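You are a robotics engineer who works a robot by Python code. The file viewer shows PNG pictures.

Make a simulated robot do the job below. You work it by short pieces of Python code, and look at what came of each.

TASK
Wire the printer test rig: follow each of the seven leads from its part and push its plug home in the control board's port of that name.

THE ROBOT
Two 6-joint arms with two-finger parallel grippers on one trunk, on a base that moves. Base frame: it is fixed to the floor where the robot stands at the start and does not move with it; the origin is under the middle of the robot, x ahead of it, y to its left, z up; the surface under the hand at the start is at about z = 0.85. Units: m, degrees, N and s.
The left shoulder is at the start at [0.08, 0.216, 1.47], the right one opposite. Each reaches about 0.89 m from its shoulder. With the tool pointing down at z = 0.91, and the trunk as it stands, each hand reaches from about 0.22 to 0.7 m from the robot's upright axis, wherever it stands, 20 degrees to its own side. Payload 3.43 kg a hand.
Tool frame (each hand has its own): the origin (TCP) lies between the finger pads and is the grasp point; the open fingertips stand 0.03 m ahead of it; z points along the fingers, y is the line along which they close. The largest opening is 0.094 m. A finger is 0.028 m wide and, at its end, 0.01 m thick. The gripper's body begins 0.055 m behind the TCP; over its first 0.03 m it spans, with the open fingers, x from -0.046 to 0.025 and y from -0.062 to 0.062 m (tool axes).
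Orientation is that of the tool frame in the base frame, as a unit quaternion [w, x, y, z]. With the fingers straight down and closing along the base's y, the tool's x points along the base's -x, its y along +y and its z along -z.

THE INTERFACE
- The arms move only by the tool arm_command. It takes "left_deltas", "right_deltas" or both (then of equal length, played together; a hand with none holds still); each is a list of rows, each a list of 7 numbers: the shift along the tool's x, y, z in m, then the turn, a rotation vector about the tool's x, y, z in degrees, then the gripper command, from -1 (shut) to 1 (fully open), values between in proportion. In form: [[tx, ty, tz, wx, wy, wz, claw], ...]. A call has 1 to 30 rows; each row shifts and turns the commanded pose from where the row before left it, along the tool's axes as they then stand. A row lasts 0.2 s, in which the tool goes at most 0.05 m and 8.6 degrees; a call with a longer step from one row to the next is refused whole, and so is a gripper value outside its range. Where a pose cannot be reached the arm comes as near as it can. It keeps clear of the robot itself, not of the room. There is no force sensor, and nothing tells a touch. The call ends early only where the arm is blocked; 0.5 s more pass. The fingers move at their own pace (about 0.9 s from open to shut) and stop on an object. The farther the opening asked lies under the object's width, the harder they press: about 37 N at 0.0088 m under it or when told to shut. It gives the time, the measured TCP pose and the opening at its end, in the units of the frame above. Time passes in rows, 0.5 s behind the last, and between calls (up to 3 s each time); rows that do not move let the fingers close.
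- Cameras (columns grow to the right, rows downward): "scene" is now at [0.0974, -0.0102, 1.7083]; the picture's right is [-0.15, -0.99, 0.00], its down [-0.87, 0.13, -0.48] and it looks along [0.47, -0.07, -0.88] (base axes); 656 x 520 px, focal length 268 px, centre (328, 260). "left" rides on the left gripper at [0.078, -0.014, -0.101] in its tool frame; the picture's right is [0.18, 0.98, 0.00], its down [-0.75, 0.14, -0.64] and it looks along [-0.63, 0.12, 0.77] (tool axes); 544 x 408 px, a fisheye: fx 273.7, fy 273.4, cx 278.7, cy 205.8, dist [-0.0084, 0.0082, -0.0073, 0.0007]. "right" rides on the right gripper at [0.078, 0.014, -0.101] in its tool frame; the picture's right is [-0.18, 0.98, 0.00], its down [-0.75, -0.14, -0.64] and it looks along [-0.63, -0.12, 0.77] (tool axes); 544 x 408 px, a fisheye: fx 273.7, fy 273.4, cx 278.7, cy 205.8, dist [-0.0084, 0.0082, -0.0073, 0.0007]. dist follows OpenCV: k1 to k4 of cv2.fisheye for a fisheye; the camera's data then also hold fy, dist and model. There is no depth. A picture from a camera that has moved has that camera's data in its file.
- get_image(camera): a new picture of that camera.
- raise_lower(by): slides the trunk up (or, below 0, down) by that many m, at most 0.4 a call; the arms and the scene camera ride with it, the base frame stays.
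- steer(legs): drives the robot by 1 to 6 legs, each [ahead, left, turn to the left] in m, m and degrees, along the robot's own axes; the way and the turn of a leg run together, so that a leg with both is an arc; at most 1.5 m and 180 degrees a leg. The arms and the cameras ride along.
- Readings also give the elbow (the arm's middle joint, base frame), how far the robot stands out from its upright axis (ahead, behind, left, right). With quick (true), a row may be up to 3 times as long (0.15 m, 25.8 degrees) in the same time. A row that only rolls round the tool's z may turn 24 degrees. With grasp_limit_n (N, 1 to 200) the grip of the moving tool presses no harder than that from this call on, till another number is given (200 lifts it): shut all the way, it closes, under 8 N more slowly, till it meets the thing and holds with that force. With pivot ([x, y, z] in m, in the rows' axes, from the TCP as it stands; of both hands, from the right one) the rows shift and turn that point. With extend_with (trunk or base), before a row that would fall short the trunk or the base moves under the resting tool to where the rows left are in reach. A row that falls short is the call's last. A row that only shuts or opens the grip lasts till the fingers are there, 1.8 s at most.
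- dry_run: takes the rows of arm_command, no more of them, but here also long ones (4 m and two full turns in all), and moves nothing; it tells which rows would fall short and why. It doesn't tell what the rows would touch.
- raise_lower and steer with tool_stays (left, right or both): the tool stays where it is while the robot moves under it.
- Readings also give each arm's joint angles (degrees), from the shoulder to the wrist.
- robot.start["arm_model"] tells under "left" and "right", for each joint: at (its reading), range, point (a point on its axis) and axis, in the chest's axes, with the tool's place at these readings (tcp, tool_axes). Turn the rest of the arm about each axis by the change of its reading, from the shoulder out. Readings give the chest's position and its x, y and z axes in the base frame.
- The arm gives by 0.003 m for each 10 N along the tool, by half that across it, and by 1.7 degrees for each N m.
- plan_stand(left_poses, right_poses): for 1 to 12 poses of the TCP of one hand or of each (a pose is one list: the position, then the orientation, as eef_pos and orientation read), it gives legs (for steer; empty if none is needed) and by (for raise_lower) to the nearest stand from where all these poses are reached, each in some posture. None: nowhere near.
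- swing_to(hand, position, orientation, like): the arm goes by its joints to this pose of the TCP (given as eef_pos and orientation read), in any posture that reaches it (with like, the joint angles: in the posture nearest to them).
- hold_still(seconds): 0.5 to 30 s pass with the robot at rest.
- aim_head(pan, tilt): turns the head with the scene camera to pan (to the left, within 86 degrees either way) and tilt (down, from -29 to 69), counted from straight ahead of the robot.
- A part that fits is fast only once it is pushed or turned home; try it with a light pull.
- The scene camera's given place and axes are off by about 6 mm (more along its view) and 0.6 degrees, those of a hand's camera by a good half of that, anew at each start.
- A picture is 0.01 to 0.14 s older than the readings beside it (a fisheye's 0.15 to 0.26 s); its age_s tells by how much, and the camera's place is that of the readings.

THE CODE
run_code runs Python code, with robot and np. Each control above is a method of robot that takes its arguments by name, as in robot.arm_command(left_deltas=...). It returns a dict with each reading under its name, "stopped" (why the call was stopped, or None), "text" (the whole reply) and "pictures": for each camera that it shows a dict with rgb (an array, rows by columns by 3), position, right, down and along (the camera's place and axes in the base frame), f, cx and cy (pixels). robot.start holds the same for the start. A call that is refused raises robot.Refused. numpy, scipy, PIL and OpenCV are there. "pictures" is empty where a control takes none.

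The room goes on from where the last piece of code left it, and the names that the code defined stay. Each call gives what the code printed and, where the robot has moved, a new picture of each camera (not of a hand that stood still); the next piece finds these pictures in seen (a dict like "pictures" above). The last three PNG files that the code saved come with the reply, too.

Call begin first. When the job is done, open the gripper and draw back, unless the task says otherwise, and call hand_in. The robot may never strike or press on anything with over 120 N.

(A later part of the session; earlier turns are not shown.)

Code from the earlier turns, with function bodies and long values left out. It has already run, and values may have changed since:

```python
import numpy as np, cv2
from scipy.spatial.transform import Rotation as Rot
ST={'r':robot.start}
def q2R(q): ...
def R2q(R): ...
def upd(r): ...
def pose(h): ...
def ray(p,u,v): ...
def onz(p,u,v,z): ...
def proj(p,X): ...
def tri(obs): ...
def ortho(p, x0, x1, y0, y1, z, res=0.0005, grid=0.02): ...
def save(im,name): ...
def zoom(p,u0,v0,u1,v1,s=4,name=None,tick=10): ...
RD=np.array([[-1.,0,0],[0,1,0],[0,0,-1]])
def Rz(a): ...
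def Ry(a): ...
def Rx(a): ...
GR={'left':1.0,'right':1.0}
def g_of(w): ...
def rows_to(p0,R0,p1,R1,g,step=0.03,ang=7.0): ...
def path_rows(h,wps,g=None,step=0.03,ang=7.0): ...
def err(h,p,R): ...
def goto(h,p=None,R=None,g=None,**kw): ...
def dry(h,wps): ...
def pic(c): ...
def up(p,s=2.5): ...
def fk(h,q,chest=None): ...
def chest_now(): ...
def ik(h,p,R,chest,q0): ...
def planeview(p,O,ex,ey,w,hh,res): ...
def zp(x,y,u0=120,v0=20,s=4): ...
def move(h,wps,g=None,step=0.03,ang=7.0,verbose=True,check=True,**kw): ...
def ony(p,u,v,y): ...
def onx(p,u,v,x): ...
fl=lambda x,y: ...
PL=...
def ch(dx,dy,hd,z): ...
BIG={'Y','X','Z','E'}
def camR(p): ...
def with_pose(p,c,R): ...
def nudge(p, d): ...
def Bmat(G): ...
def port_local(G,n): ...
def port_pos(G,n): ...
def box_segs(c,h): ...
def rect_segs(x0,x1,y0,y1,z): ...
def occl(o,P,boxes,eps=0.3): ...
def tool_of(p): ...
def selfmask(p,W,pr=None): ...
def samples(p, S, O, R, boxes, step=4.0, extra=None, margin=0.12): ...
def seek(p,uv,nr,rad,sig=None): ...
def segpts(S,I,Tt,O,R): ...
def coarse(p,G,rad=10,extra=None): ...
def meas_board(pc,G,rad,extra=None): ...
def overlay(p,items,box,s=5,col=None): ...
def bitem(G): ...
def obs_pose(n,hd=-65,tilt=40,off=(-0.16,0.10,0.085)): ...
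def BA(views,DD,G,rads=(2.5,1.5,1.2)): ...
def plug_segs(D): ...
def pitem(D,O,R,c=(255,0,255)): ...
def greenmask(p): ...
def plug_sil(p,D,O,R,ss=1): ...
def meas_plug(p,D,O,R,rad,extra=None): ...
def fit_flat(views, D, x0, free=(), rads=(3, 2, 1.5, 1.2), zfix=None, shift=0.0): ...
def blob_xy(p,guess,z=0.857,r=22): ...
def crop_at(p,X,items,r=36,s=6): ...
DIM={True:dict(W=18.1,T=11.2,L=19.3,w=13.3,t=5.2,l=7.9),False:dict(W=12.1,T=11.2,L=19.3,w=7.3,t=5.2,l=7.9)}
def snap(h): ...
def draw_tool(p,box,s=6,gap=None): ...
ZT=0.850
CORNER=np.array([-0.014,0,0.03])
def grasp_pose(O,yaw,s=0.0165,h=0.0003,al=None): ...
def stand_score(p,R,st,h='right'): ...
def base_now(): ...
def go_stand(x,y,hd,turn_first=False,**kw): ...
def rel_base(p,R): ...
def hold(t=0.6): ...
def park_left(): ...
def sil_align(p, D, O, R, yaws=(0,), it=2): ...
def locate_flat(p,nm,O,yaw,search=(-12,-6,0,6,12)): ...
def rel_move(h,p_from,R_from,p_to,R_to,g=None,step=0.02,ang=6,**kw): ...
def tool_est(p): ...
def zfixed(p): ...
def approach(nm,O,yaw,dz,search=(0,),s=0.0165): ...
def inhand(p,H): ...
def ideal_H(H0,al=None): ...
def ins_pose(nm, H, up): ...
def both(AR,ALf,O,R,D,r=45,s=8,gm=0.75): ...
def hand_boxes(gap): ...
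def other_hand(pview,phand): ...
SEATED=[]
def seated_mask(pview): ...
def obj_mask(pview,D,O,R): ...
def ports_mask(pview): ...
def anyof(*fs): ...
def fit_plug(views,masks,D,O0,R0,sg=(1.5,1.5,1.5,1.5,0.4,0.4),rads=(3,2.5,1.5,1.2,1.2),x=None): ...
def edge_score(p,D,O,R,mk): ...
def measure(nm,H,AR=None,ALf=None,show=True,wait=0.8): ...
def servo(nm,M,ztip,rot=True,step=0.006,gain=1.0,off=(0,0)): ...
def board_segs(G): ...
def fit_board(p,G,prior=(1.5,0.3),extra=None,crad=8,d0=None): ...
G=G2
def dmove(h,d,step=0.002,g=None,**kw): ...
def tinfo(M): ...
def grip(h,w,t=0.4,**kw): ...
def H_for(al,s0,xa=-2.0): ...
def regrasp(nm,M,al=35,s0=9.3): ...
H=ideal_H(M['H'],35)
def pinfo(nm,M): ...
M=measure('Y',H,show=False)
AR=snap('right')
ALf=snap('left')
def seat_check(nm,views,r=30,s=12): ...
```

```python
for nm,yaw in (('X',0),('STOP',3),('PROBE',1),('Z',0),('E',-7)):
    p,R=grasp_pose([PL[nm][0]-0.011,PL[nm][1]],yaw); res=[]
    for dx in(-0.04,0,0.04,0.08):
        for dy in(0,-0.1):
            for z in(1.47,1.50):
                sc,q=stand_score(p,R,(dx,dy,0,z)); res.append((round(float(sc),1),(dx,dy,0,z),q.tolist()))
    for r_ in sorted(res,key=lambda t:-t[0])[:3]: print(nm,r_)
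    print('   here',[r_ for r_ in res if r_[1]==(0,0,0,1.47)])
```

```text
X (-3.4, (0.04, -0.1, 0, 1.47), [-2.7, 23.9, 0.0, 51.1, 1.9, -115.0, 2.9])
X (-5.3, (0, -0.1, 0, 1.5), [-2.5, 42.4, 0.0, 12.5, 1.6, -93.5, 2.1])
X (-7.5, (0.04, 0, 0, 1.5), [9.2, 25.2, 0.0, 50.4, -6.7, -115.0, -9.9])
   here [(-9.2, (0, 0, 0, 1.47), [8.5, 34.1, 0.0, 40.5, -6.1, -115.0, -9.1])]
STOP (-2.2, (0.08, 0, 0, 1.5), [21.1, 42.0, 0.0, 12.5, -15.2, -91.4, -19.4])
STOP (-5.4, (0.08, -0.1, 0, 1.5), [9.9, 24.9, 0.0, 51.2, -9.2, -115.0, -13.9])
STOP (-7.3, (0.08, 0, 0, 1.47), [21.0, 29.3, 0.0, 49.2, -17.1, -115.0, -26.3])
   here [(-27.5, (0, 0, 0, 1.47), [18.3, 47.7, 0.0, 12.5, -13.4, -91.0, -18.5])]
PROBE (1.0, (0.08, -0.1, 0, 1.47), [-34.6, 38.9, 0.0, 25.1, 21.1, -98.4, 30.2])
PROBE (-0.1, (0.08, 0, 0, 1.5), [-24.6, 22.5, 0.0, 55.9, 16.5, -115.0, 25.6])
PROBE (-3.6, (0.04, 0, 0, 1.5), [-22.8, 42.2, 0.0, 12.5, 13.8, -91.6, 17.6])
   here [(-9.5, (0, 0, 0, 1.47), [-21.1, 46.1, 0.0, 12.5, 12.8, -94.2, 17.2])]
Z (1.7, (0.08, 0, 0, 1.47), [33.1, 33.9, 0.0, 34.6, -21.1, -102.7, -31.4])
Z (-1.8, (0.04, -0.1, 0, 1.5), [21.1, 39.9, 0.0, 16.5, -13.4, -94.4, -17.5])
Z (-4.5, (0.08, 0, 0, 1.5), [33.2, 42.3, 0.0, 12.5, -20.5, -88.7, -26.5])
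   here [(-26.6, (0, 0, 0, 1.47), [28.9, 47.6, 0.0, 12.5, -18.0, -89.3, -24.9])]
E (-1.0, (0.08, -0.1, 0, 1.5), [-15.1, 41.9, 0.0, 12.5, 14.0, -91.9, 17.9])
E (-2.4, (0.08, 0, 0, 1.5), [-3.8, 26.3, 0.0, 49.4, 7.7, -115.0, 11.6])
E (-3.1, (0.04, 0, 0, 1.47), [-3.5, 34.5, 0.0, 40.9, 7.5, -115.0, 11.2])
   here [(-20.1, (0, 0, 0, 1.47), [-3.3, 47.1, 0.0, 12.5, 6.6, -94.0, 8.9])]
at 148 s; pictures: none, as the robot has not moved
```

```python
def stand_score(p,R,st,h='right',up=0.02):
    w=1e9
    for dz in(0,up):
        q,e=ik(h,p+[0,0,dz],R,ch(*st),[0,30,0,45,0,-100,0])
        if e>0.1: return -e,q
        w=min(w,115+q[5],(q[3]-22)/3)
        if dz==0:q0=q
    return w,q0
def find_stands(O,yaw,n=5,hds=(0,15,30),s=0.018):
    p,R=grasp_pose(O,yaw,s); res=[]
    wr=p-0.205*R[:,2]
    for dx in(0,0.02,0.04,0.06,0.08,0.10,0.12):
        for dy in(-0.2,-0.15,-0.1,-0.05,0,0.05):
            for hd in hds:
                sh=np.array([dx,dy,1.47])+Rz(hd)@np.array([0.08,-0.216,0]); d=np.linalg.norm(wr-sh)
                if not 0.645<d<0.678: continue
                sc,q=stand_score(p,R,(dx,dy,hd,1.47)); res.append((round(float(sc),1),(dx,dy,hd),q.tolist()))
    res.sort(key=lambda t:-t[0])
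    for r_ in res[:n]: print('  ',r_)
    return res
for nm,yaw in (('X',0),('STOP',3),('PROBE',1),('Z',0),('E',-7)):
    print(nm); find_stands([PL[nm][0]-0.011,PL[nm][1]],yaw,6,hds=(0,15))
```

```text
X
   (2.2, (0, -0.15, 0), [-8.0, 37.2, 0.0, 28.5, 5.3, -105.3, 7.5])
   (1.9, (0, 0, 0), [8.5, 37.5, 0.0, 27.8, -5.6, -105.0, -8.0])
   (1.2, (0.02, 0.05, 0), [14.4, 33.5, 0.0, 35.4, -9.6, -107.7, -14.1])
   (1.0, (0, -0.1, 0), [-2.5, 35.2, 0.0, 32.3, 1.7, -107.4, 2.4])
   (1.0, (0, -0.05, 0), [3.0, 35.3, 0.0, 32.1, -2.0, -107.3, -2.9])
   (0.9, (0.02, -0.2, 0), [-13.8, 33.1, 0.0, 36.1, 9.3, -108.1, 13.6])
STOP
   (4.5, (0.1, 0.05, 0), [27.0, 33.4, 0.0, 35.6, -19.4, -104.1, -28.8])
   (4.2, (0.08, 0.05, 15), [46.6, 28.7, 0.0, 43.8, -22.3, -105.9, -34.3])
   (4.1, (0.06, 0.05, 15), [45.4, 34.1, 0.0, 34.3, -21.3, -102.5, -31.6])
   (3.7, (0.04, 0, 15), [39.5, 32.2, 0.0, 37.6, -17.9, -105.8, -26.7])
   (2.9, (0.08, 0, 0), [21.0, 32.7, 0.0, 36.8, -15.8, -106.4, -23.4])
   (2.6, (0.1, 0.05, 15), [47.9, 24.4, 0.0, 51.0, -23.3, -108.1, -36.6])
PROBE
   (6.4, (0.12, -0.2, 15), [-32.3, 30.3, 0.0, 41.1, 28.2, -100.1, 44.1])
   (6.0, (0.08, -0.15, 15), [-25.0, 28.7, 0.0, 43.8, 24.7, -104.3, 38.3])
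   (5.1, (0.1, -0.1, 0), [-35.7, 32.5, 0.0, 37.2, 22.1, -103.3, 33.3])
   (4.8, (0.1, -0.15, 15), [-26.5, 24.8, 0.0, 50.3, 25.8, -106.0, 40.8])
   (4.5, (0.06, -0.15, 15), [-23.6, 33.5, 0.0, 35.4, 23.6, -101.5, 35.5])
   (4.3, (0.12, -0.1, 0), [-37.1, 27.7, 0.0, 45.4, 23.2, -106.0, 35.9])
Z
   (7.9, (0.12, 0.05, 15), [61.6, 27.7, 0.0, 45.6, -28.5, -101.6, -45.3])
   (6.1, (0.06, 0, 15), [52.8, 30.7, 0.0, 40.3, -23.9, -103.4, -36.5])
   (5.5, (0.1, 0.05, 15), [60.0, 31.7, 0.0, 38.6, -27.5, -99.8, -42.5])
   (5.0, (0.08, 0, 15), [54.2, 26.4, 0.0, 47.6, -24.9, -105.6, -39.1])
   (4.7, (0.02, -0.05, 15), [45.5, 32.3, 0.0, 37.4, -19.8, -104.8, -29.5])
   (4.4, (0.12, 0.05, 0), [40.2, 33.5, 0.0, 35.3, -24.9, -100.5, -37.7])
E
   (5.6, (0.12, -0.2, 0), [-27.2, 31.5, 0.0, 39.0, 21.9, -104.2, 33.1])
   (3.5, (0.06, -0.2, 15), [-9.0, 29.7, 0.0, 42.1, 20.2, -106.5, 30.7])
   (3.1, (0.1, -0.15, 0), [-21.1, 30.8, 0.0, 40.2, 18.5, -106.6, 27.7])
   (2.9, (0.04, -0.2, 15), [-8.1, 36.0, 0.0, 30.7, 19.3, -102.0, 28.1])
   (2.6, (0, -0.05, 15), [9.0, 36.5, 0.0, 29.8, 8.6, -105.4, 12.3])
   (2.4, (0.02, -0.15, 15), [-2.2, 36.7, 0.0, 29.3, 15.7, -103.0, 22.6])
at 148 s; pictures: none, as the robot has not moved
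```

```python
def hover(nm,O,yaw,via=(),s=0.018):
    pg,Rg=grasp_pose(O,yaw,s,al=62)
    w=DIM[nm in BIG]['W']/1000+0.015
    move('right',list(via)+[(pg+[0,0,0.04],Rg)],g=g_of(w),step=0.025)
    hold(0.8); A=zfixed(snap('right')); O,yaw,R=locate_flat(A,nm,O,yaw,(-12,-6,0,6,12))
    save(crop_at(A,O+[0.006,0,0],[pitem(DIM[nm in BIG],O,R)],70,6),'a.png')
    return O,yaw,A
def checked_rel(h,t,Rt,p1,R1,**kw):
    rows=rows_to(np.array(t),Rt,np.array(p1),R1,GR[h],kw.get('step',0.01),kw.get('ang',5))
    tx=robot.dry_run(**{h+'_deltas':rows})['text']
    if 'every row' not in tx: raise RuntimeError(tx)
    return upd(robot.arm_command(**{h+'_deltas':rows}))
def take(nm,O,yaw,A,s=0.018):
    D=DIM[nm in BIG]; ims=[]
    for dz,st in((0.008,0.01),(0.0,0.004)):
        t,Rt=tool_of(A); pg,Rg=grasp_pose(O,yaw,s)
        checked_rel('right',t,Rt,pg+[0,0,dz],Rg,step=st,ang=4)
        hold(0.8); A=zfixed(snap('right')); O,yaw,R=locate_flat(A,nm,O,yaw,(0,))
        t,Rt=tool_of(A); c=Rz(-yaw)@(t+Rt@CORNER-O)*1000; print('   corner s,side,h',c[:2].round(1),round((t+Rt@CORNER)[2]*1000-ZT*1000,1),'q',ST['r']['right_joint angles'])
    H0=(Rt.T@(O-t),Rt.T@R); ims.append(A)
    if abs(c[0]-s*1000)>1.5 or abs(c[1])>2.5: raise RuntimeError('off')
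    print('gap',grip('right',None,grasp_limit_n=35))
    p,R_=pose('right'); checked_rel('right',p,R_,p+[0,0,0.012],R_,step=0.006)
    p,R_=pose('right'); checked_rel('right',p,R_,p+[-0.01,0,0.025],Rz(yaw)@Ry(25)@RD,step=0.008,ang=4)
    hold(0.6); A3=snap('right'); ims.append(A3); print('gap',ST['r']['right_finger_gap'])
    H=ideal_H(H0); out=[]
    for a in ims:
        o,r_=inhand(a,H); out.append(crop_at(a,o,[pitem(D,o,r_)],45,7))
    save((255*(np.hstack(out)/255.)**0.7).astype(np.uint8),'a.png')
    return H
p,R=pose('right')
move('right',[(p+[0,-0.04,0.04],R)])
O,yaw,A=hover('X',[0.439,-0.292],0,via=[([0.40,-0.22,0.99],Rz(40)@Ry(-15)@RD),([0.46,-0.29,0.96],RD)])
```

```text
right at [0.3444, -0.0723, 0.9865] err [-0.2  1.4 -0.6] [ 0.02  0.07 -0.23] gap 0.0277 q [-5.2, -14.2, 0.0, 119.0, 35.0, -99.1, -77.0]
Traceback (most recent call last):
  File "code47", line 34, in <module>
    O,yaw,A=hover('X',[0.439,-0.292],0,via=[([0.40,-0.22,0.99],Rz(40)@Ry(-15)@RD),([0.46,-0.29,0.96],RD)])
            ~~~~~^^^^^^^^^^^^^^^^^^^^^^^^^^^^^^^^^^^^^^^^^^^^^^^^^^^^^^^^^^^^^^^^^^^^^^^^^^^^^^^^^^^^^^^^^
  File "code47", line 5, in hover
    move('right',list(via)+[(pg+[0,0,0.04],Rg)],g=g_of(w),step=0.025)
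    ~~~~^^^^^^^^^^^^^^^^^^^^^^^^^^^^^^^^^^^^^^^^^^^^^^^^^^^^^^^^^^^^^
  File "code14", line 6, in move
    if 'every row is in reach' not in t: raise RuntimeError(t)
                                         ^^^^^^^^^^^^^^^^^^^^^
RuntimeError: right hand would fall short: row 19 (row 19: joint 5 at its end (1 is at the shoulder); short by 0.007 m and 6.0 degrees; no clear posture reaches the last pose from here; it does with the base 0.0 m ahead and 0.1 to the left; it does with the tool turned by [-13.0, 0.0, 7.0] degrees about the base axes; with extend_with the robot looks for a place from which the rows are in reach)
at 149 s; pictures: scene, right
```

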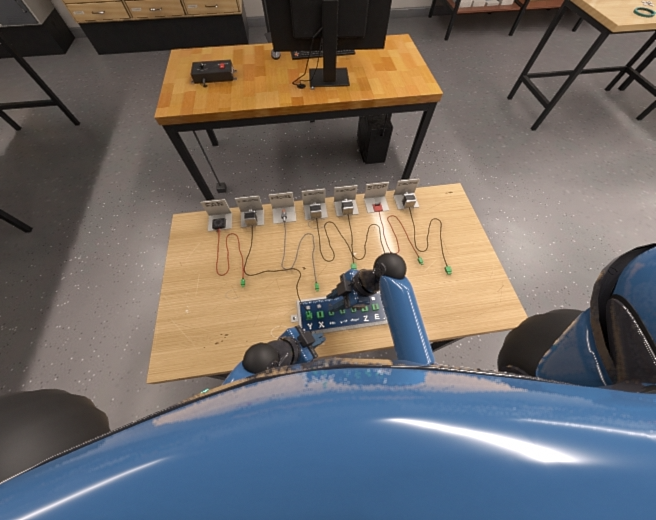

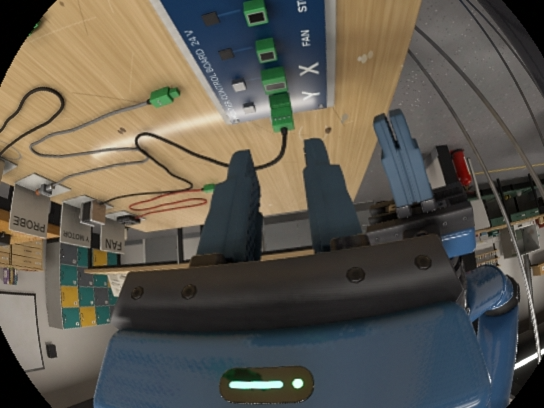

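```python
def wrist_map(O,yaw,chest=None,dxs=(0,)):
    chest=chest or chest_now()
    for dx in dxs:
      for dz in(0,0.015,0.03,0.05):
        row=[]
        for al in(90,80,72,65,58,54,50,46):
            pg,Rg=grasp_pose(O,yaw,0.018,al=al); q,e=ik('right',pg+[dx,0,dz],Rg,chest,[0,30,0,45,0,-100,0]); row.append('%6.0f'%q[5] if e<0.1 else '  x%3.0f'%e)
        print(dx,dz,''.join(row))
wrist_map([0.439,-0.292],0,dxs=(0,0.025))
```

```text
0 0    -92  -101  -106  -108  -110  -109  -106  x  5
0 0.015    -95  -103  -108  -112  -113  -113  -112  -106
0 0.03    -98  -106  -111  -114  x  5  x  6  x  3  -114
0 0.05   -101  -110  -115  x 12  x 21  x 22  x 18  x 10
0.025 0    -92   -99  -104  -106  -105  -102  x  7  x 17
0.025 0.015    -94  -102  -106  -109  -109  -108  x  1  x 12
0.025 0.03    -97  -105  -109  -112  -113  -112  -109  x  6
0.025 0.05   -101  -108  -113  x  3  x  9  x  7  x  2  -111
at 149 s; pictures: none, as the robot has not moved
```

```python
def hover(nm,O,yaw,via=(),s=0.018):
    w=DIM[nm in BIG]['W']/1000+0.015
    p1,R1=grasp_pose(O,yaw,s,al=80); p2,R2=grasp_pose(O,yaw,s,al=66)
    move('right',list(via)+[(p1+[0,0,0.045],R1),(p2+[0,0,0.02],R2)],g=g_of(w),step=0.02)
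    hold(0.8); A=zfixed(snap('right')); O,yaw,R=locate_flat(A,nm,O,yaw,(-12,-6,0,6,12))
    save(crop_at(A,O+[0.006,0,0],[pitem(DIM[nm in BIG],O,R)],70,6),'a.png')
    return O,yaw,A
O,yaw,A=hover('X',[0.439,-0.292],0,via=[([0.40,-0.22,0.99],Rz(40)@Ry(-15)@RD),([0.46,-0.29,0.96],RD)])
```

```text
right at [0.4579, -0.2928, 0.9034] err [ 1.5 -0.8 -0. ] [-0.11 -0.35  0.02] gap 0.0331 q [9.9, 17.9, 0.0, 70.8, -4.2, -112.1, -10.3]
X flat at [ 441.9 -293.8  855.6    3.2] res 0.26 cover 0.56
at 154 s; pictures: scene, right, a.png
```

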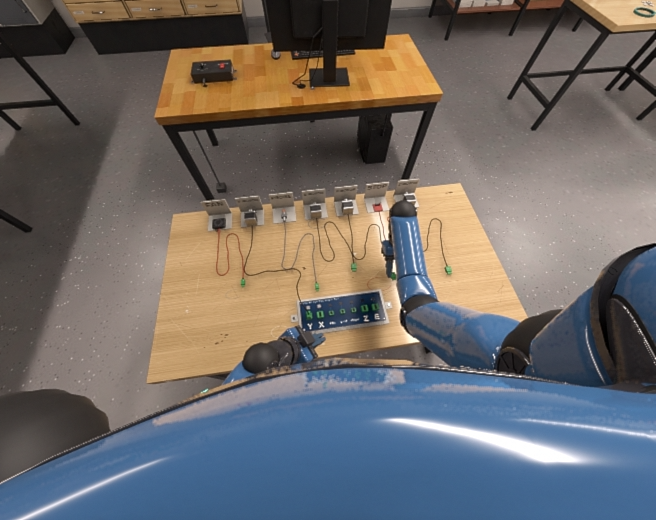

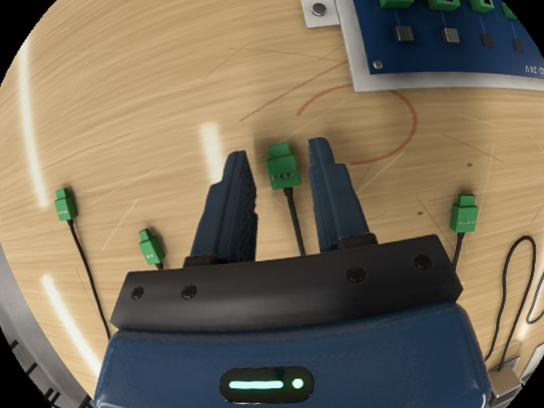

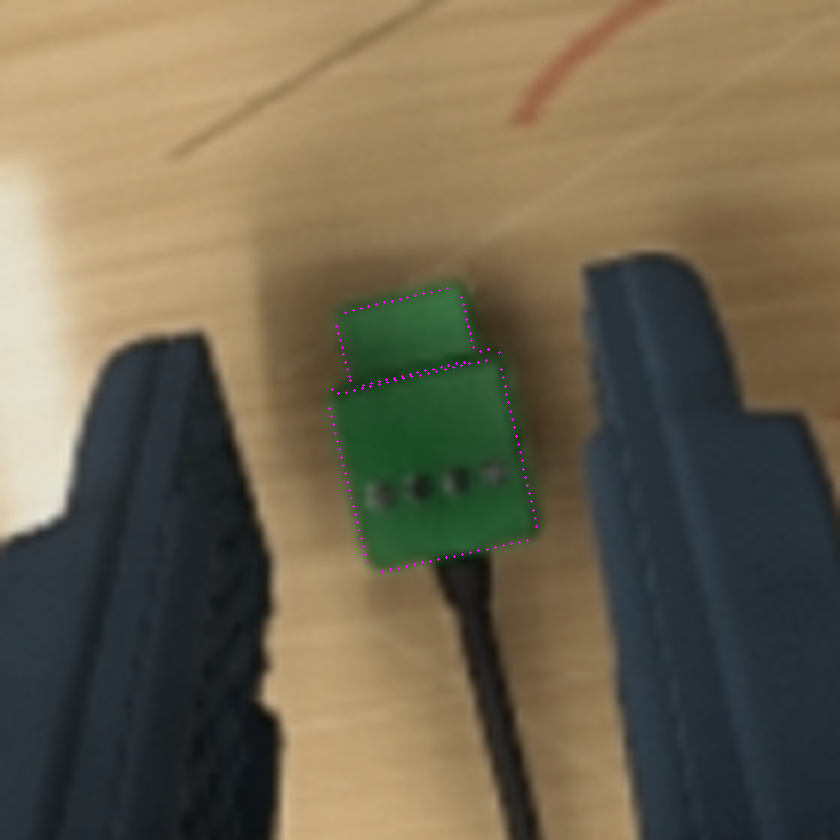

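```python
def take(nm,O,yaw,A,s=0.018):
    D=DIM[nm in BIG]; ims=[]
    for dz,st in((0.008,0.01),(0.0,0.004)):
        t,Rt=tool_of(A); pg,Rg=grasp_pose(O,yaw,s)
        checked_rel('right',t,Rt,pg+[0,0,dz],Rg,step=st,ang=4)
        hold(0.8); A=zfixed(snap('right')); O,yaw,R=locate_flat(A,nm,O,yaw,(0,))
        t,Rt=tool_of(A); c=Rz(-yaw)@(t+Rt@CORNER-O)*1000; print('   corner s,side,h',c[:2].round(1),round((t+Rt@CORNER)[2]*1000-ZT*1000,1),'q',ST['r']['right_joint angles'])
    H0=(Rt.T@(O-t),Rt.T@R); ims.append(A); ST['H0']=H0
    if abs(c[0]-s*1000)>1.5 or abs(c[1])>2.5: raise RuntimeError('off')
    print('gap',grip('right',None,grasp_limit_n=35))
    wps=[]
    for al,dz in((50,0.012),(66,0.021),(85,0.05)):
        pg,Rg=grasp_pose(O,yaw,s,al=al); wps.append((pg+[0,0,dz],Rg))
    move('right',wps,step=0.008,ang=4)
    hold(0.6); A3=snap('right'); ims.append(A3); print('gap',ST['r']['right_finger_gap'])
    H=ideal_H(H0); out=[]
    for a in ims:
        o,r_=inhand(a,H); out.append(crop_at(a,o,[pitem(D,o,r_)],45,7))
    save((255*(np.hstack(out)/255.)**0.7).astype(np.uint8),'a.png')
    return H
H=take('X',O,yaw,A); print(H[0]*1000)
```

```text
X flat at [ 440.7 -293.9  855.6    2.6] res 0.18 cover 0.54
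   corner s,side,h [18.6  0.5] 9.3 q [7.9, 35.1, 0.0, 34.1, -7.5, -108.8, -11.0]
X flat at [ 440.7 -293.8  855.6    3. ] res 0.17 cover 0.54
   corner s,side,h [17.3 -0.5] 0.1 q [8.1, 35.9, 0.0, 31.1, -7.3, -106.2, -10.3]
gap 0.0178
right at [0.4492, -0.2929, 0.9318] err [1.8 0.5 0.4] [-0.12  0.04 -0.38] gap 0.0178 q [11.6, 5.8, 0.0, 94.8, -1.3, -105.5, -14.4]
gap 0.0178
[ 2.86342047  0.         36.79303453]
at 163 s; pictures: scene, right, a.png
```

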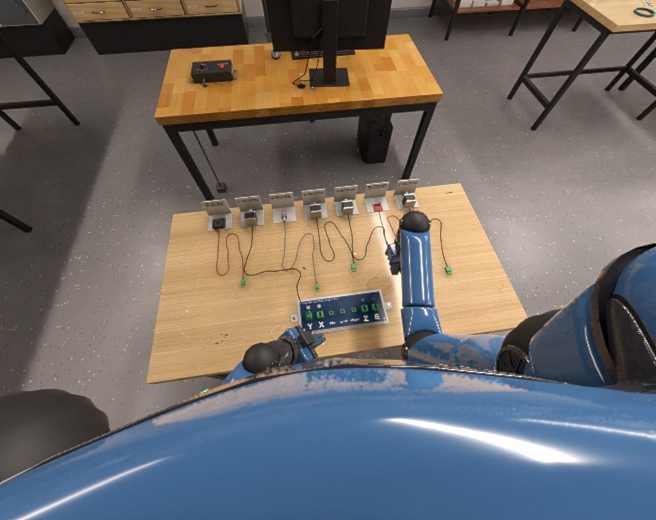

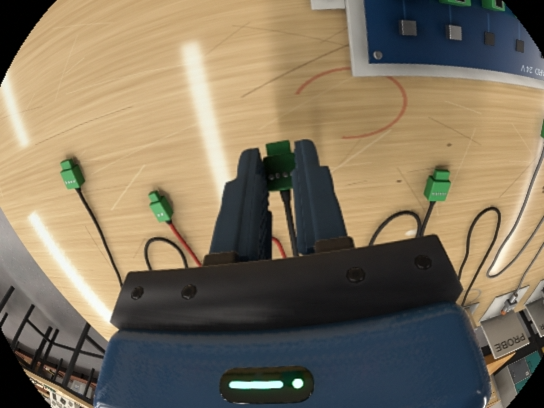

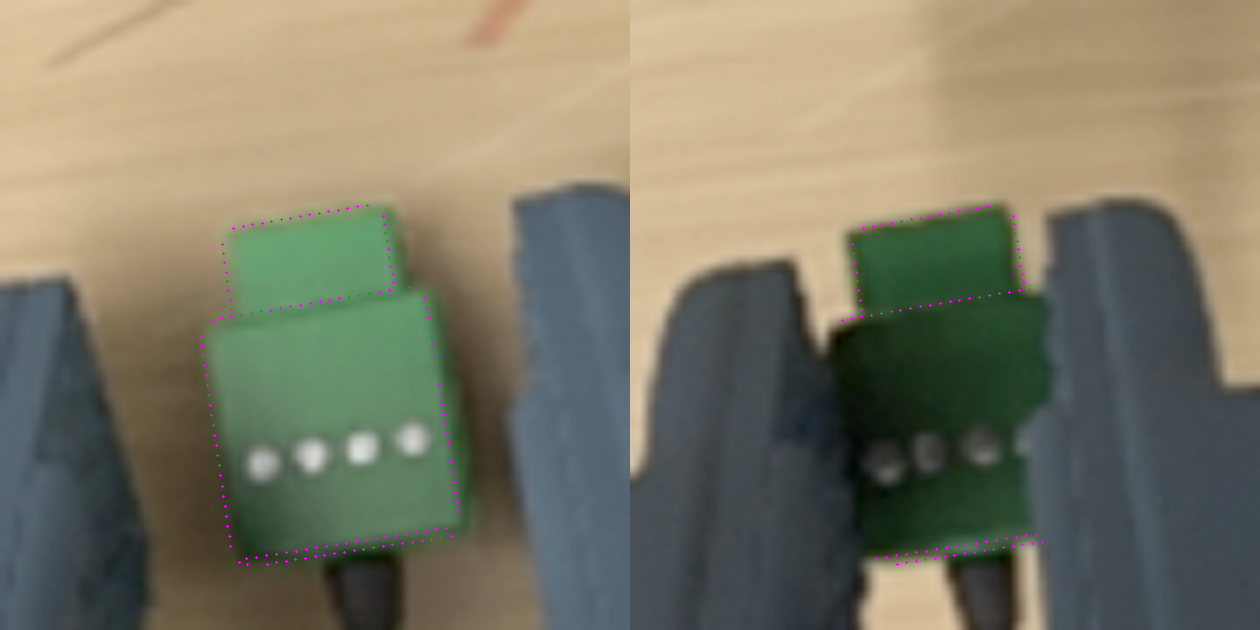

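```python
p,R=ins_pose('X',H,0.02)
move('right',[([0.45,-0.28,1.0],Ry(-15)@RD),([0.45,-0.2,1.08],Rz(30)@Ry(-40)@RD),([0.42,-0.08,1.06],Rz(70)@Ry(-50)@RD),(p+[0,-0.005,0.05],R),(p,R)],step=0.02,ang=6)
goto('left',*obs_pose('X'))
M=measure('X',H,wait=1.0)
```

```text
right at [0.3432, -0.0493, 0.9202] err [-0.3  0.  -1.2] [-0.27  0.06 -0.1 ] gap 0.0178 q [-1.9, -14.3, 0.0, 100.8, 49.8, -85.9, -91.2]
left at [0.2513, -0.0343, 0.9354] err [-0.7  0.9  2.2] [-0.11 -0.2  -0.16] gap 0.0024 q [-49.2, -28.7, 0.0, 117.6, 13.4, -50.7, -21.2]
cams [ 0.3 -0.2 -1.1  0.  -0.  -0.2] 0.18 255 | [ 1.9 -1.1  1.3 -0.3 -0.2  0.1] 0.25 206
plug shift in hand [ 0.26  0.3  -0.29 -1.03 -0.47 -0.71] res 0.2 [49, 64]  TIP [-0.27 -0.47 12.09] tilt [-1.25 -0.4  -0.92]
at 171 s; pictures: scene, right, left, a.png
```

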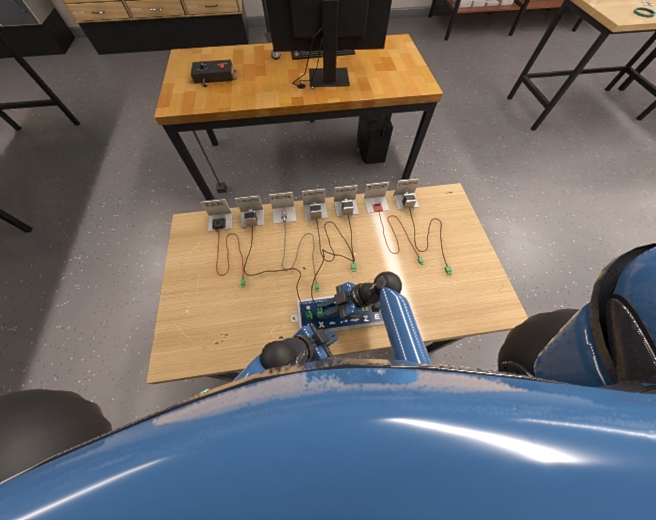

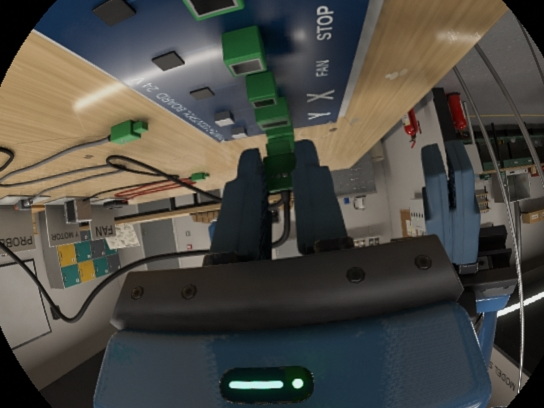

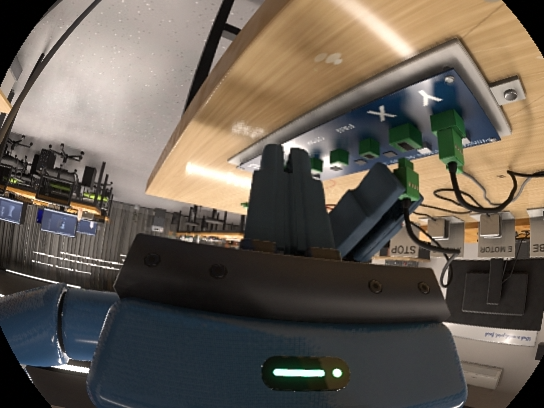

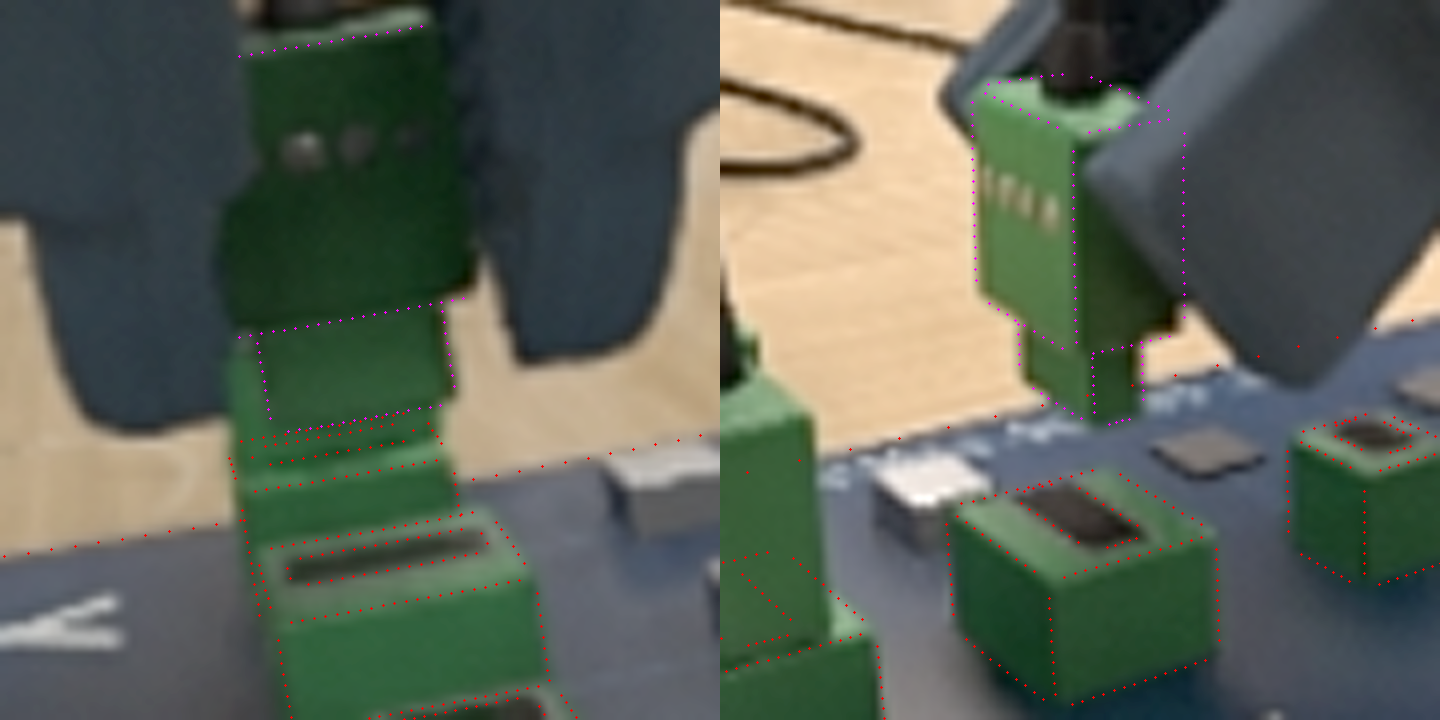

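```python
def align(nm,M,H,tol=0.45):
    servo(nm,M,2.3,rot=True); Hm=(M['H'][0],H[1]); M=measure(nm,Hm,show=False)
    for k in range(4):
        if np.abs(M['tip'][:2]).max()<tol and 0.8<M['tip'][2]<3.5: break
        servo(nm,M,2.0,rot=False,gain=0.7); M=measure(nm,Hm,show=False)
    save(M['im'],'a.png'); return M,Hm
M,H=align('X',M,H)
if np.abs(M['tip'][:2]).max()<0.5:
    z0=M['tip'][2]; dmove('right',[0,0,-(z0+6.0)]); CMDZ=-6.0
    M=measure('X',H,show=False); pinfo('X',M); save(M['im'],'b.png')
```

```text
cams [-0.  -1.  -1.3 -0.   0.  -0.1] 0.23 259 | [ 2.3 -1.1  1.3 -0.3 -0.3  0. ] 0.26 179
plug shift in hand [ 0.06  0.01  0.09 -0.46 -0.32 -0.62] res 0.15 [47, 64]  TIP [-0.38 -0.12  2.87] tilt [0.67 0.05 0.04]
cams [ 0.8 -0.3 -0.6  0.   0.  -0.2] 0.32 257 | [ 0.6 -1.1  0.1 -0.2 -0.2  0. ] 0.24 168
plug shift in hand [ 0.14 -0.26  0.14 -0.34 -0.18 -0.24] res 0.17 [34, 47]  TIP [-0.08  0.11 -3.24] tilt [ 1.58 -0.08  0.49]
   tool z 905.3 tool tilt [1.92 0.1  0.73] port edge at tool z 32.6
at 174 s; pictures: scene, right, a.png, b.png
```

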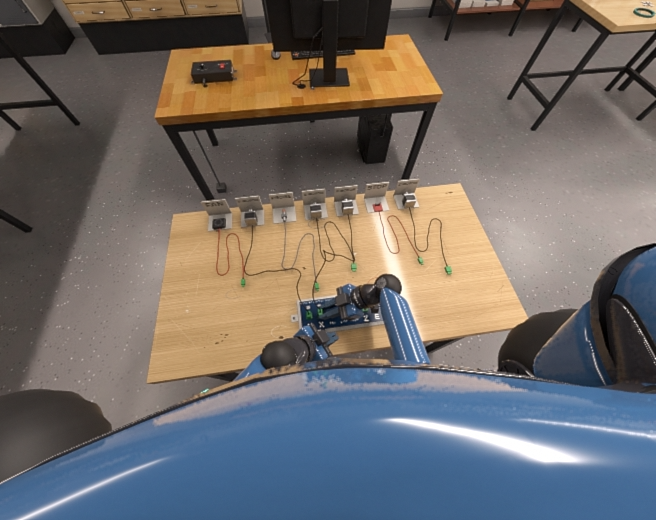

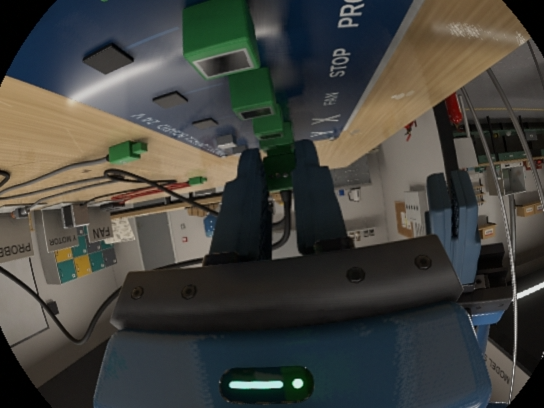

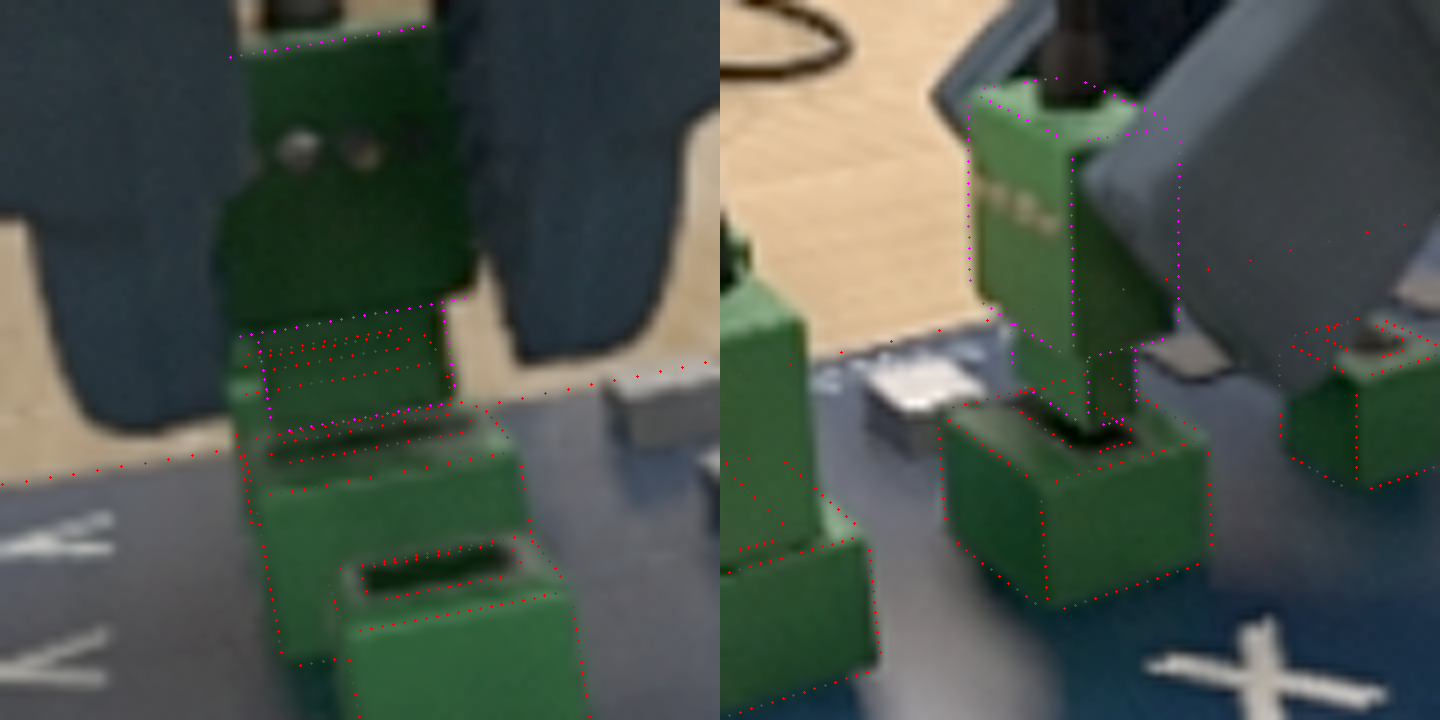

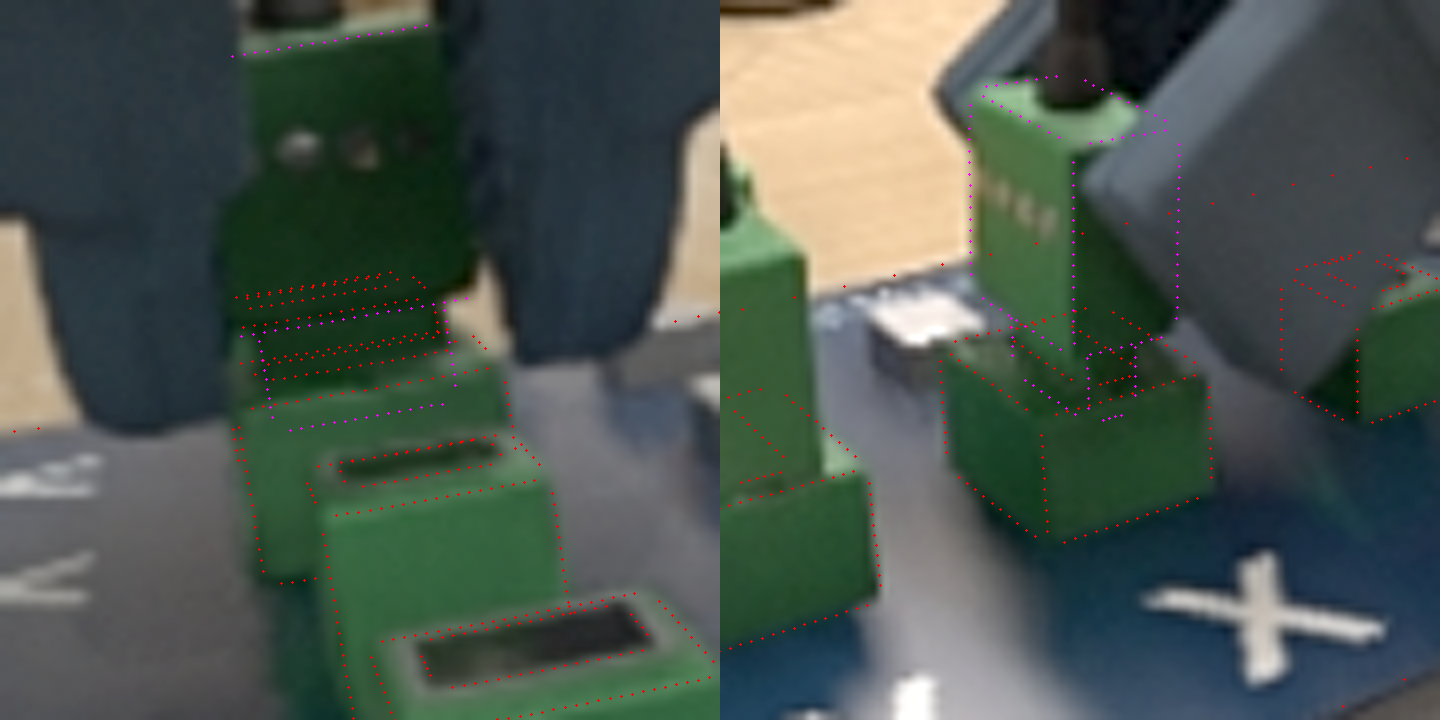

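```python
dmove('right',[0,0,-1.2]); CMDZ-=1.2
M=measure('X',H,show=False); pinfo('X',M)
def to_high_grip(nm,M,H,cmdz):
    dmove('right',[0,0,max(0,M['tip'][2]-cmdz-0.3)])
    print('gap',grip('right',DIM[nm in BIG]['W']/1000+0.006))
    M=measure(nm,H,show=False)
    H2=regrasp(nm,M); M=measure(nm,H2,show=True); print(M['H'][0]*1000,H2[0]*1000)
    return M,ideal_H(M['H'],35)
M,H=to_high_grip('X',M,H,CMDZ)
```

```text
cams [-0.5 -0.3 -1.5 -0.1  0.1 -0.1] 0.29 255 | [ 0.6 -1.1  0.2 -0.2 -0.2  0. ] 0.25 162
plug shift in hand [ 0.01  0.21  0.32  1.15 -0.08 -0.22] res 0.2 [43, 50]  TIP [-0.15  0.83 -4.38] tilt [2.96 0.18 0.61]
   tool z 904.0 tool tilt [1.81 0.27 0.83] port edge at tool z 31.8
gap 0.0237
cams [ 1.4 -0.2 -1.2  0.   0.  -0.1] 0.33 245 | [ 0.8 -1.2  0.2 -0.2 -0.2  0.1] 0.24 149
plug shift in hand [ 0.39  0.91  0.2  -0.68 -0.32 -0.34] res 0.18 [59, 61]  TIP [ 0.12  0.04 -4.73] tilt [ 0.66 -0.02  0.73]
cams [ 0.8 -0.4 -2.   0.1 -0.  -0. ] 0.24 194 | [ 0.7 -1.3  0.2 -0.2 -0.2  0.1] 0.23 168
plug shift in hand [ 0.24 -1.11 -0.4  -0.39  0.39 -0.23] res 0.22 [77, 42]  TIP [ 0.18 -0.25 -4.51] tilt [-0.44  0.71 -0.29]
[ 4.47161156 -0.24532531 37.81312113] [ 3.33426086  0.         38.11811401]
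at 180 s; pictures: scene, right, a.png
```

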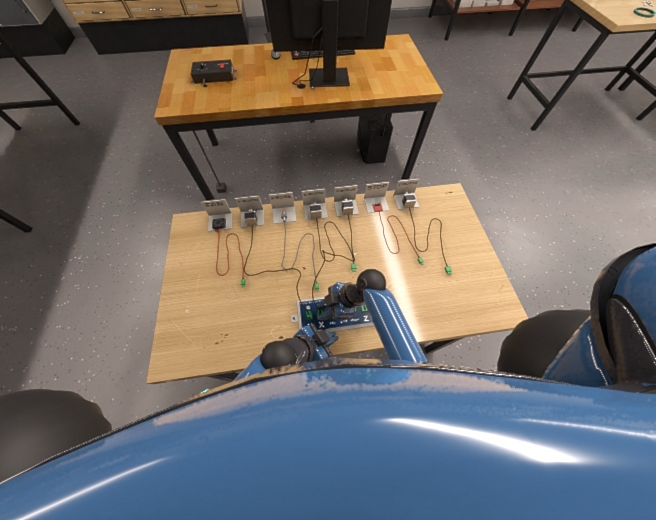

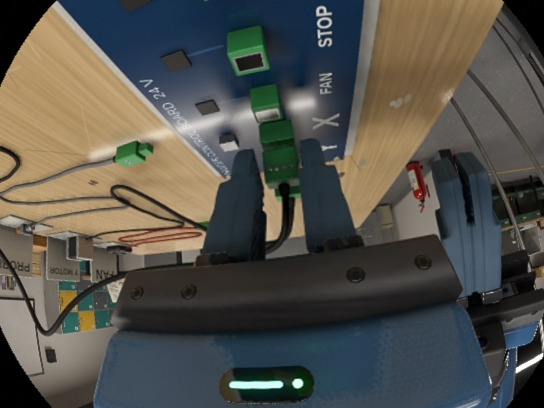

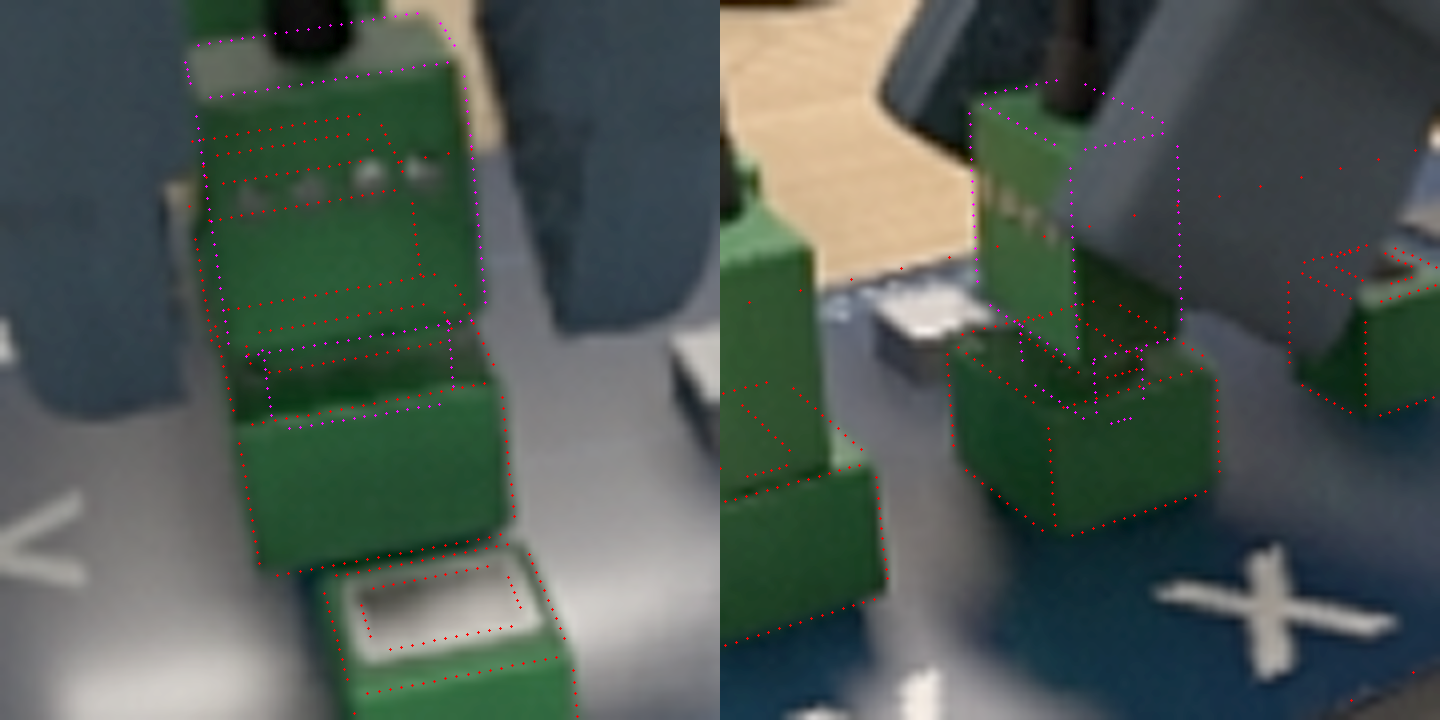

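```python
def home(nm,M,H,press=7.5):
    print('gap',grip('right',None)); M=measure(nm,H,show=False); pinfo(nm,M); z=M['tip'][2]; cmd=z
    log=[]
    def to(c):
        nonlocal cmd
        dmove('right',[0,0,c-cmd]); cmd=c
        import io,contextlib
        with contextlib.redirect_stdout(io.StringIO()): M=measure(nm,H,show=False)
        print('cmd %.1f tip'%c,M['tip'].round(2),end=' '); pinfo(nm,M); return M
    M=to(-7.2-press+2.5); M=to(-7.2-press); save(M['im'],'a.png')
    if M['tip'][2]>-6.8: print('NOT HOME'); return M,cmd,False
    M=to(-7.2+2.0); ok=M['tip'][2]<-6.7
    M=to(-7.2-press+1); ok=ok and M['tip'][2]<-6.8
    dmove('right',[0,0,press-1.5]); return M,-7.7,ok
M,cmd,ok=home('X',M,H); print(ok)
```

```text
gap 0.0179
cams [ 0.8 -0.4 -1.8  0.1 -0.  -0. ] 0.2 185 | [ 0.5 -1.   0.2 -0.2 -0.2  0.1] 0.23 173
plug shift in hand [ 0.25 -0.05  0.24 -0.87  0.27 -0.24] res 0.17 [38, 36]  TIP [ 0.16 -0.34 -4.64] tilt [-0.99  0.61 -0.26]
   tool z 912.2 tool tilt [-0.11  0.34 -0.02] port edge at tool z 35.1
cmd -12.2 tip [ 0.08  0.12 -7.09]    tool z 909.4 tool tilt [ 0.34  0.   -0.29] port edge at tool z 32.8
cmd -14.7 tip [-0.02  0.34 -7.04]    tool z 909.2 tool tilt [ 0.5  -0.07 -0.27] port edge at tool z 32.8
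cmd -5.2 tip [-0.17  0.12 -5.55]    tool z 911.3 tool tilt [-0.35  0.33 -0.43] port edge at tool z 34.3
cmd -13.7 tip [-0.14  0.34 -6.99]    tool z 909.4 tool tilt [ 0.27 -0.09 -0.37] port edge at tool z 32.9
False
at 192 s; pictures: scene, right, a.png
```

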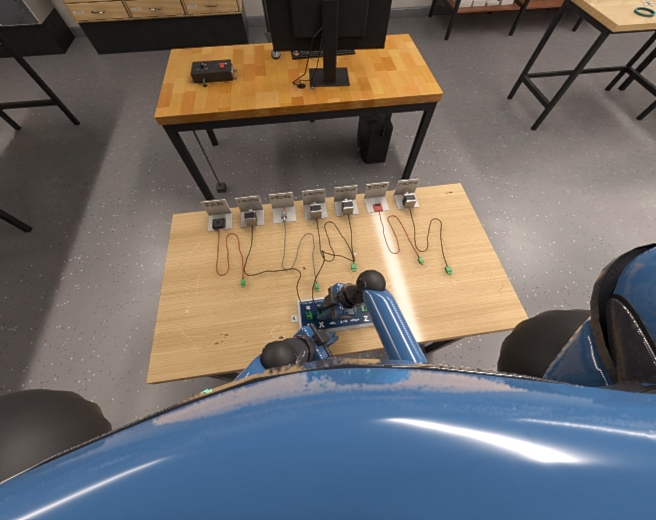

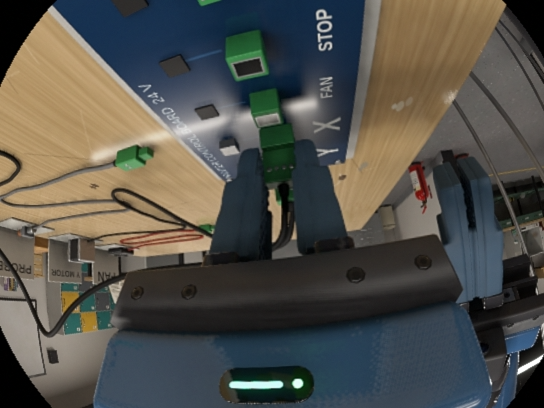

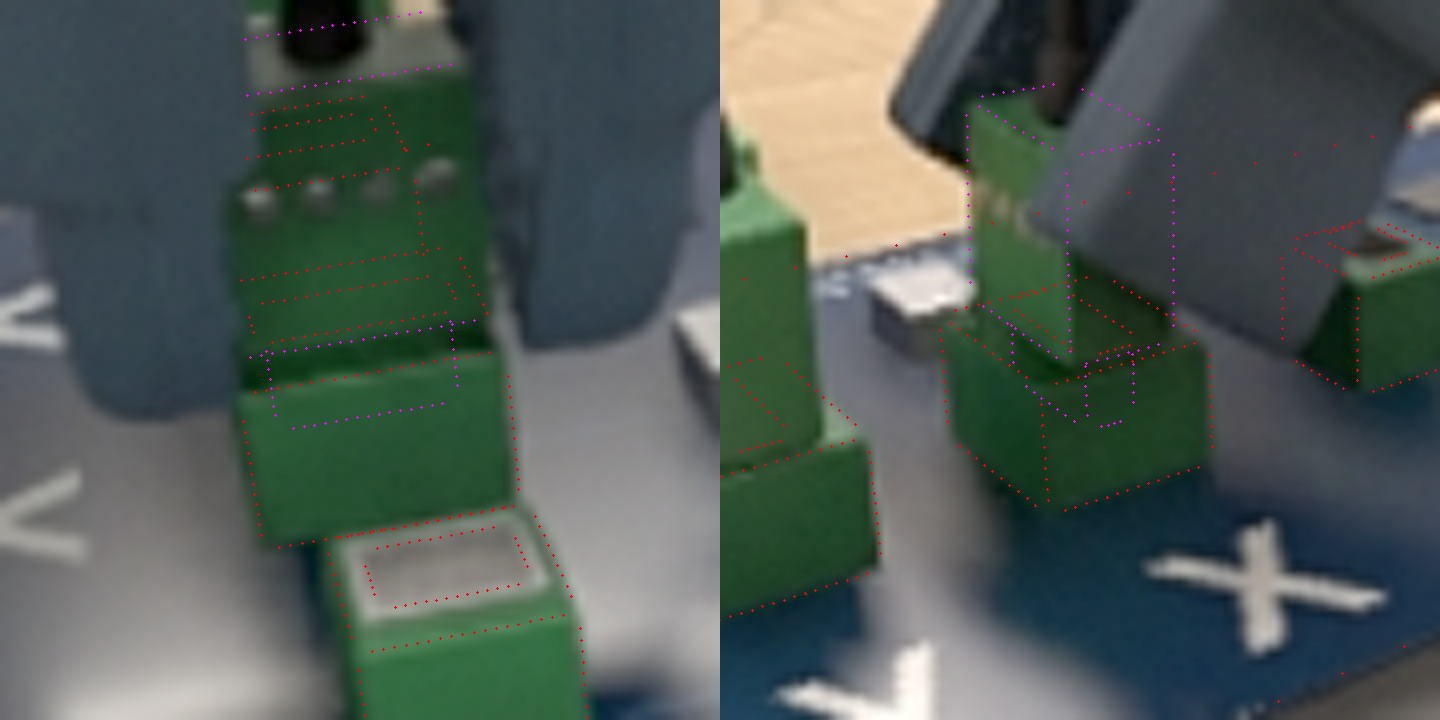

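```python
import io,contextlib
def qmeasure(nm,H,wait=0.7):
    with contextlib.redirect_stdout(io.StringIO()): return measure(nm,H,show=False,wait=wait)
def stepz(nm,H,dz,step=0.0007):
    global cmd
    dmove('right',[0,0,dz],step=step); cmd+=dz; M=qmeasure(nm,H)
    tl=np.degrees(Rot.from_matrix(M['Rt']@(Rz(G['yaw'])@H[1].T).T).as_rotvec())
    print('cmd %.1f tip %.2f defl %.2f toolz %.2f tilt %.2f'%(cmd,M['tip'][2],cmd-M['tip'][2],M['t'][2]*1000,tl[0]),M['tip'][:2].round(2)); return M
for k in range(7):
    M=stepz('X',H,0.7)
    if M['tip'][2]>-6.0: break
```

```text
cmd -7.0 tip -6.96 defl -0.04 toolz 909.73 tilt -0.36 [-0.3   0.22]
cmd -6.3 tip -6.98 defl 0.68 toolz 909.70 tilt -0.39 [-0.1   0.03]
cmd -5.6 tip -6.38 defl 0.78 toolz 910.38 tilt -0.28 [-1.19  0.83]
cmd -4.9 tip -5.38 defl 0.48 toolz 911.43 tilt -0.37 [ 0.08 -0.23]
at 197 s; pictures: scene
```

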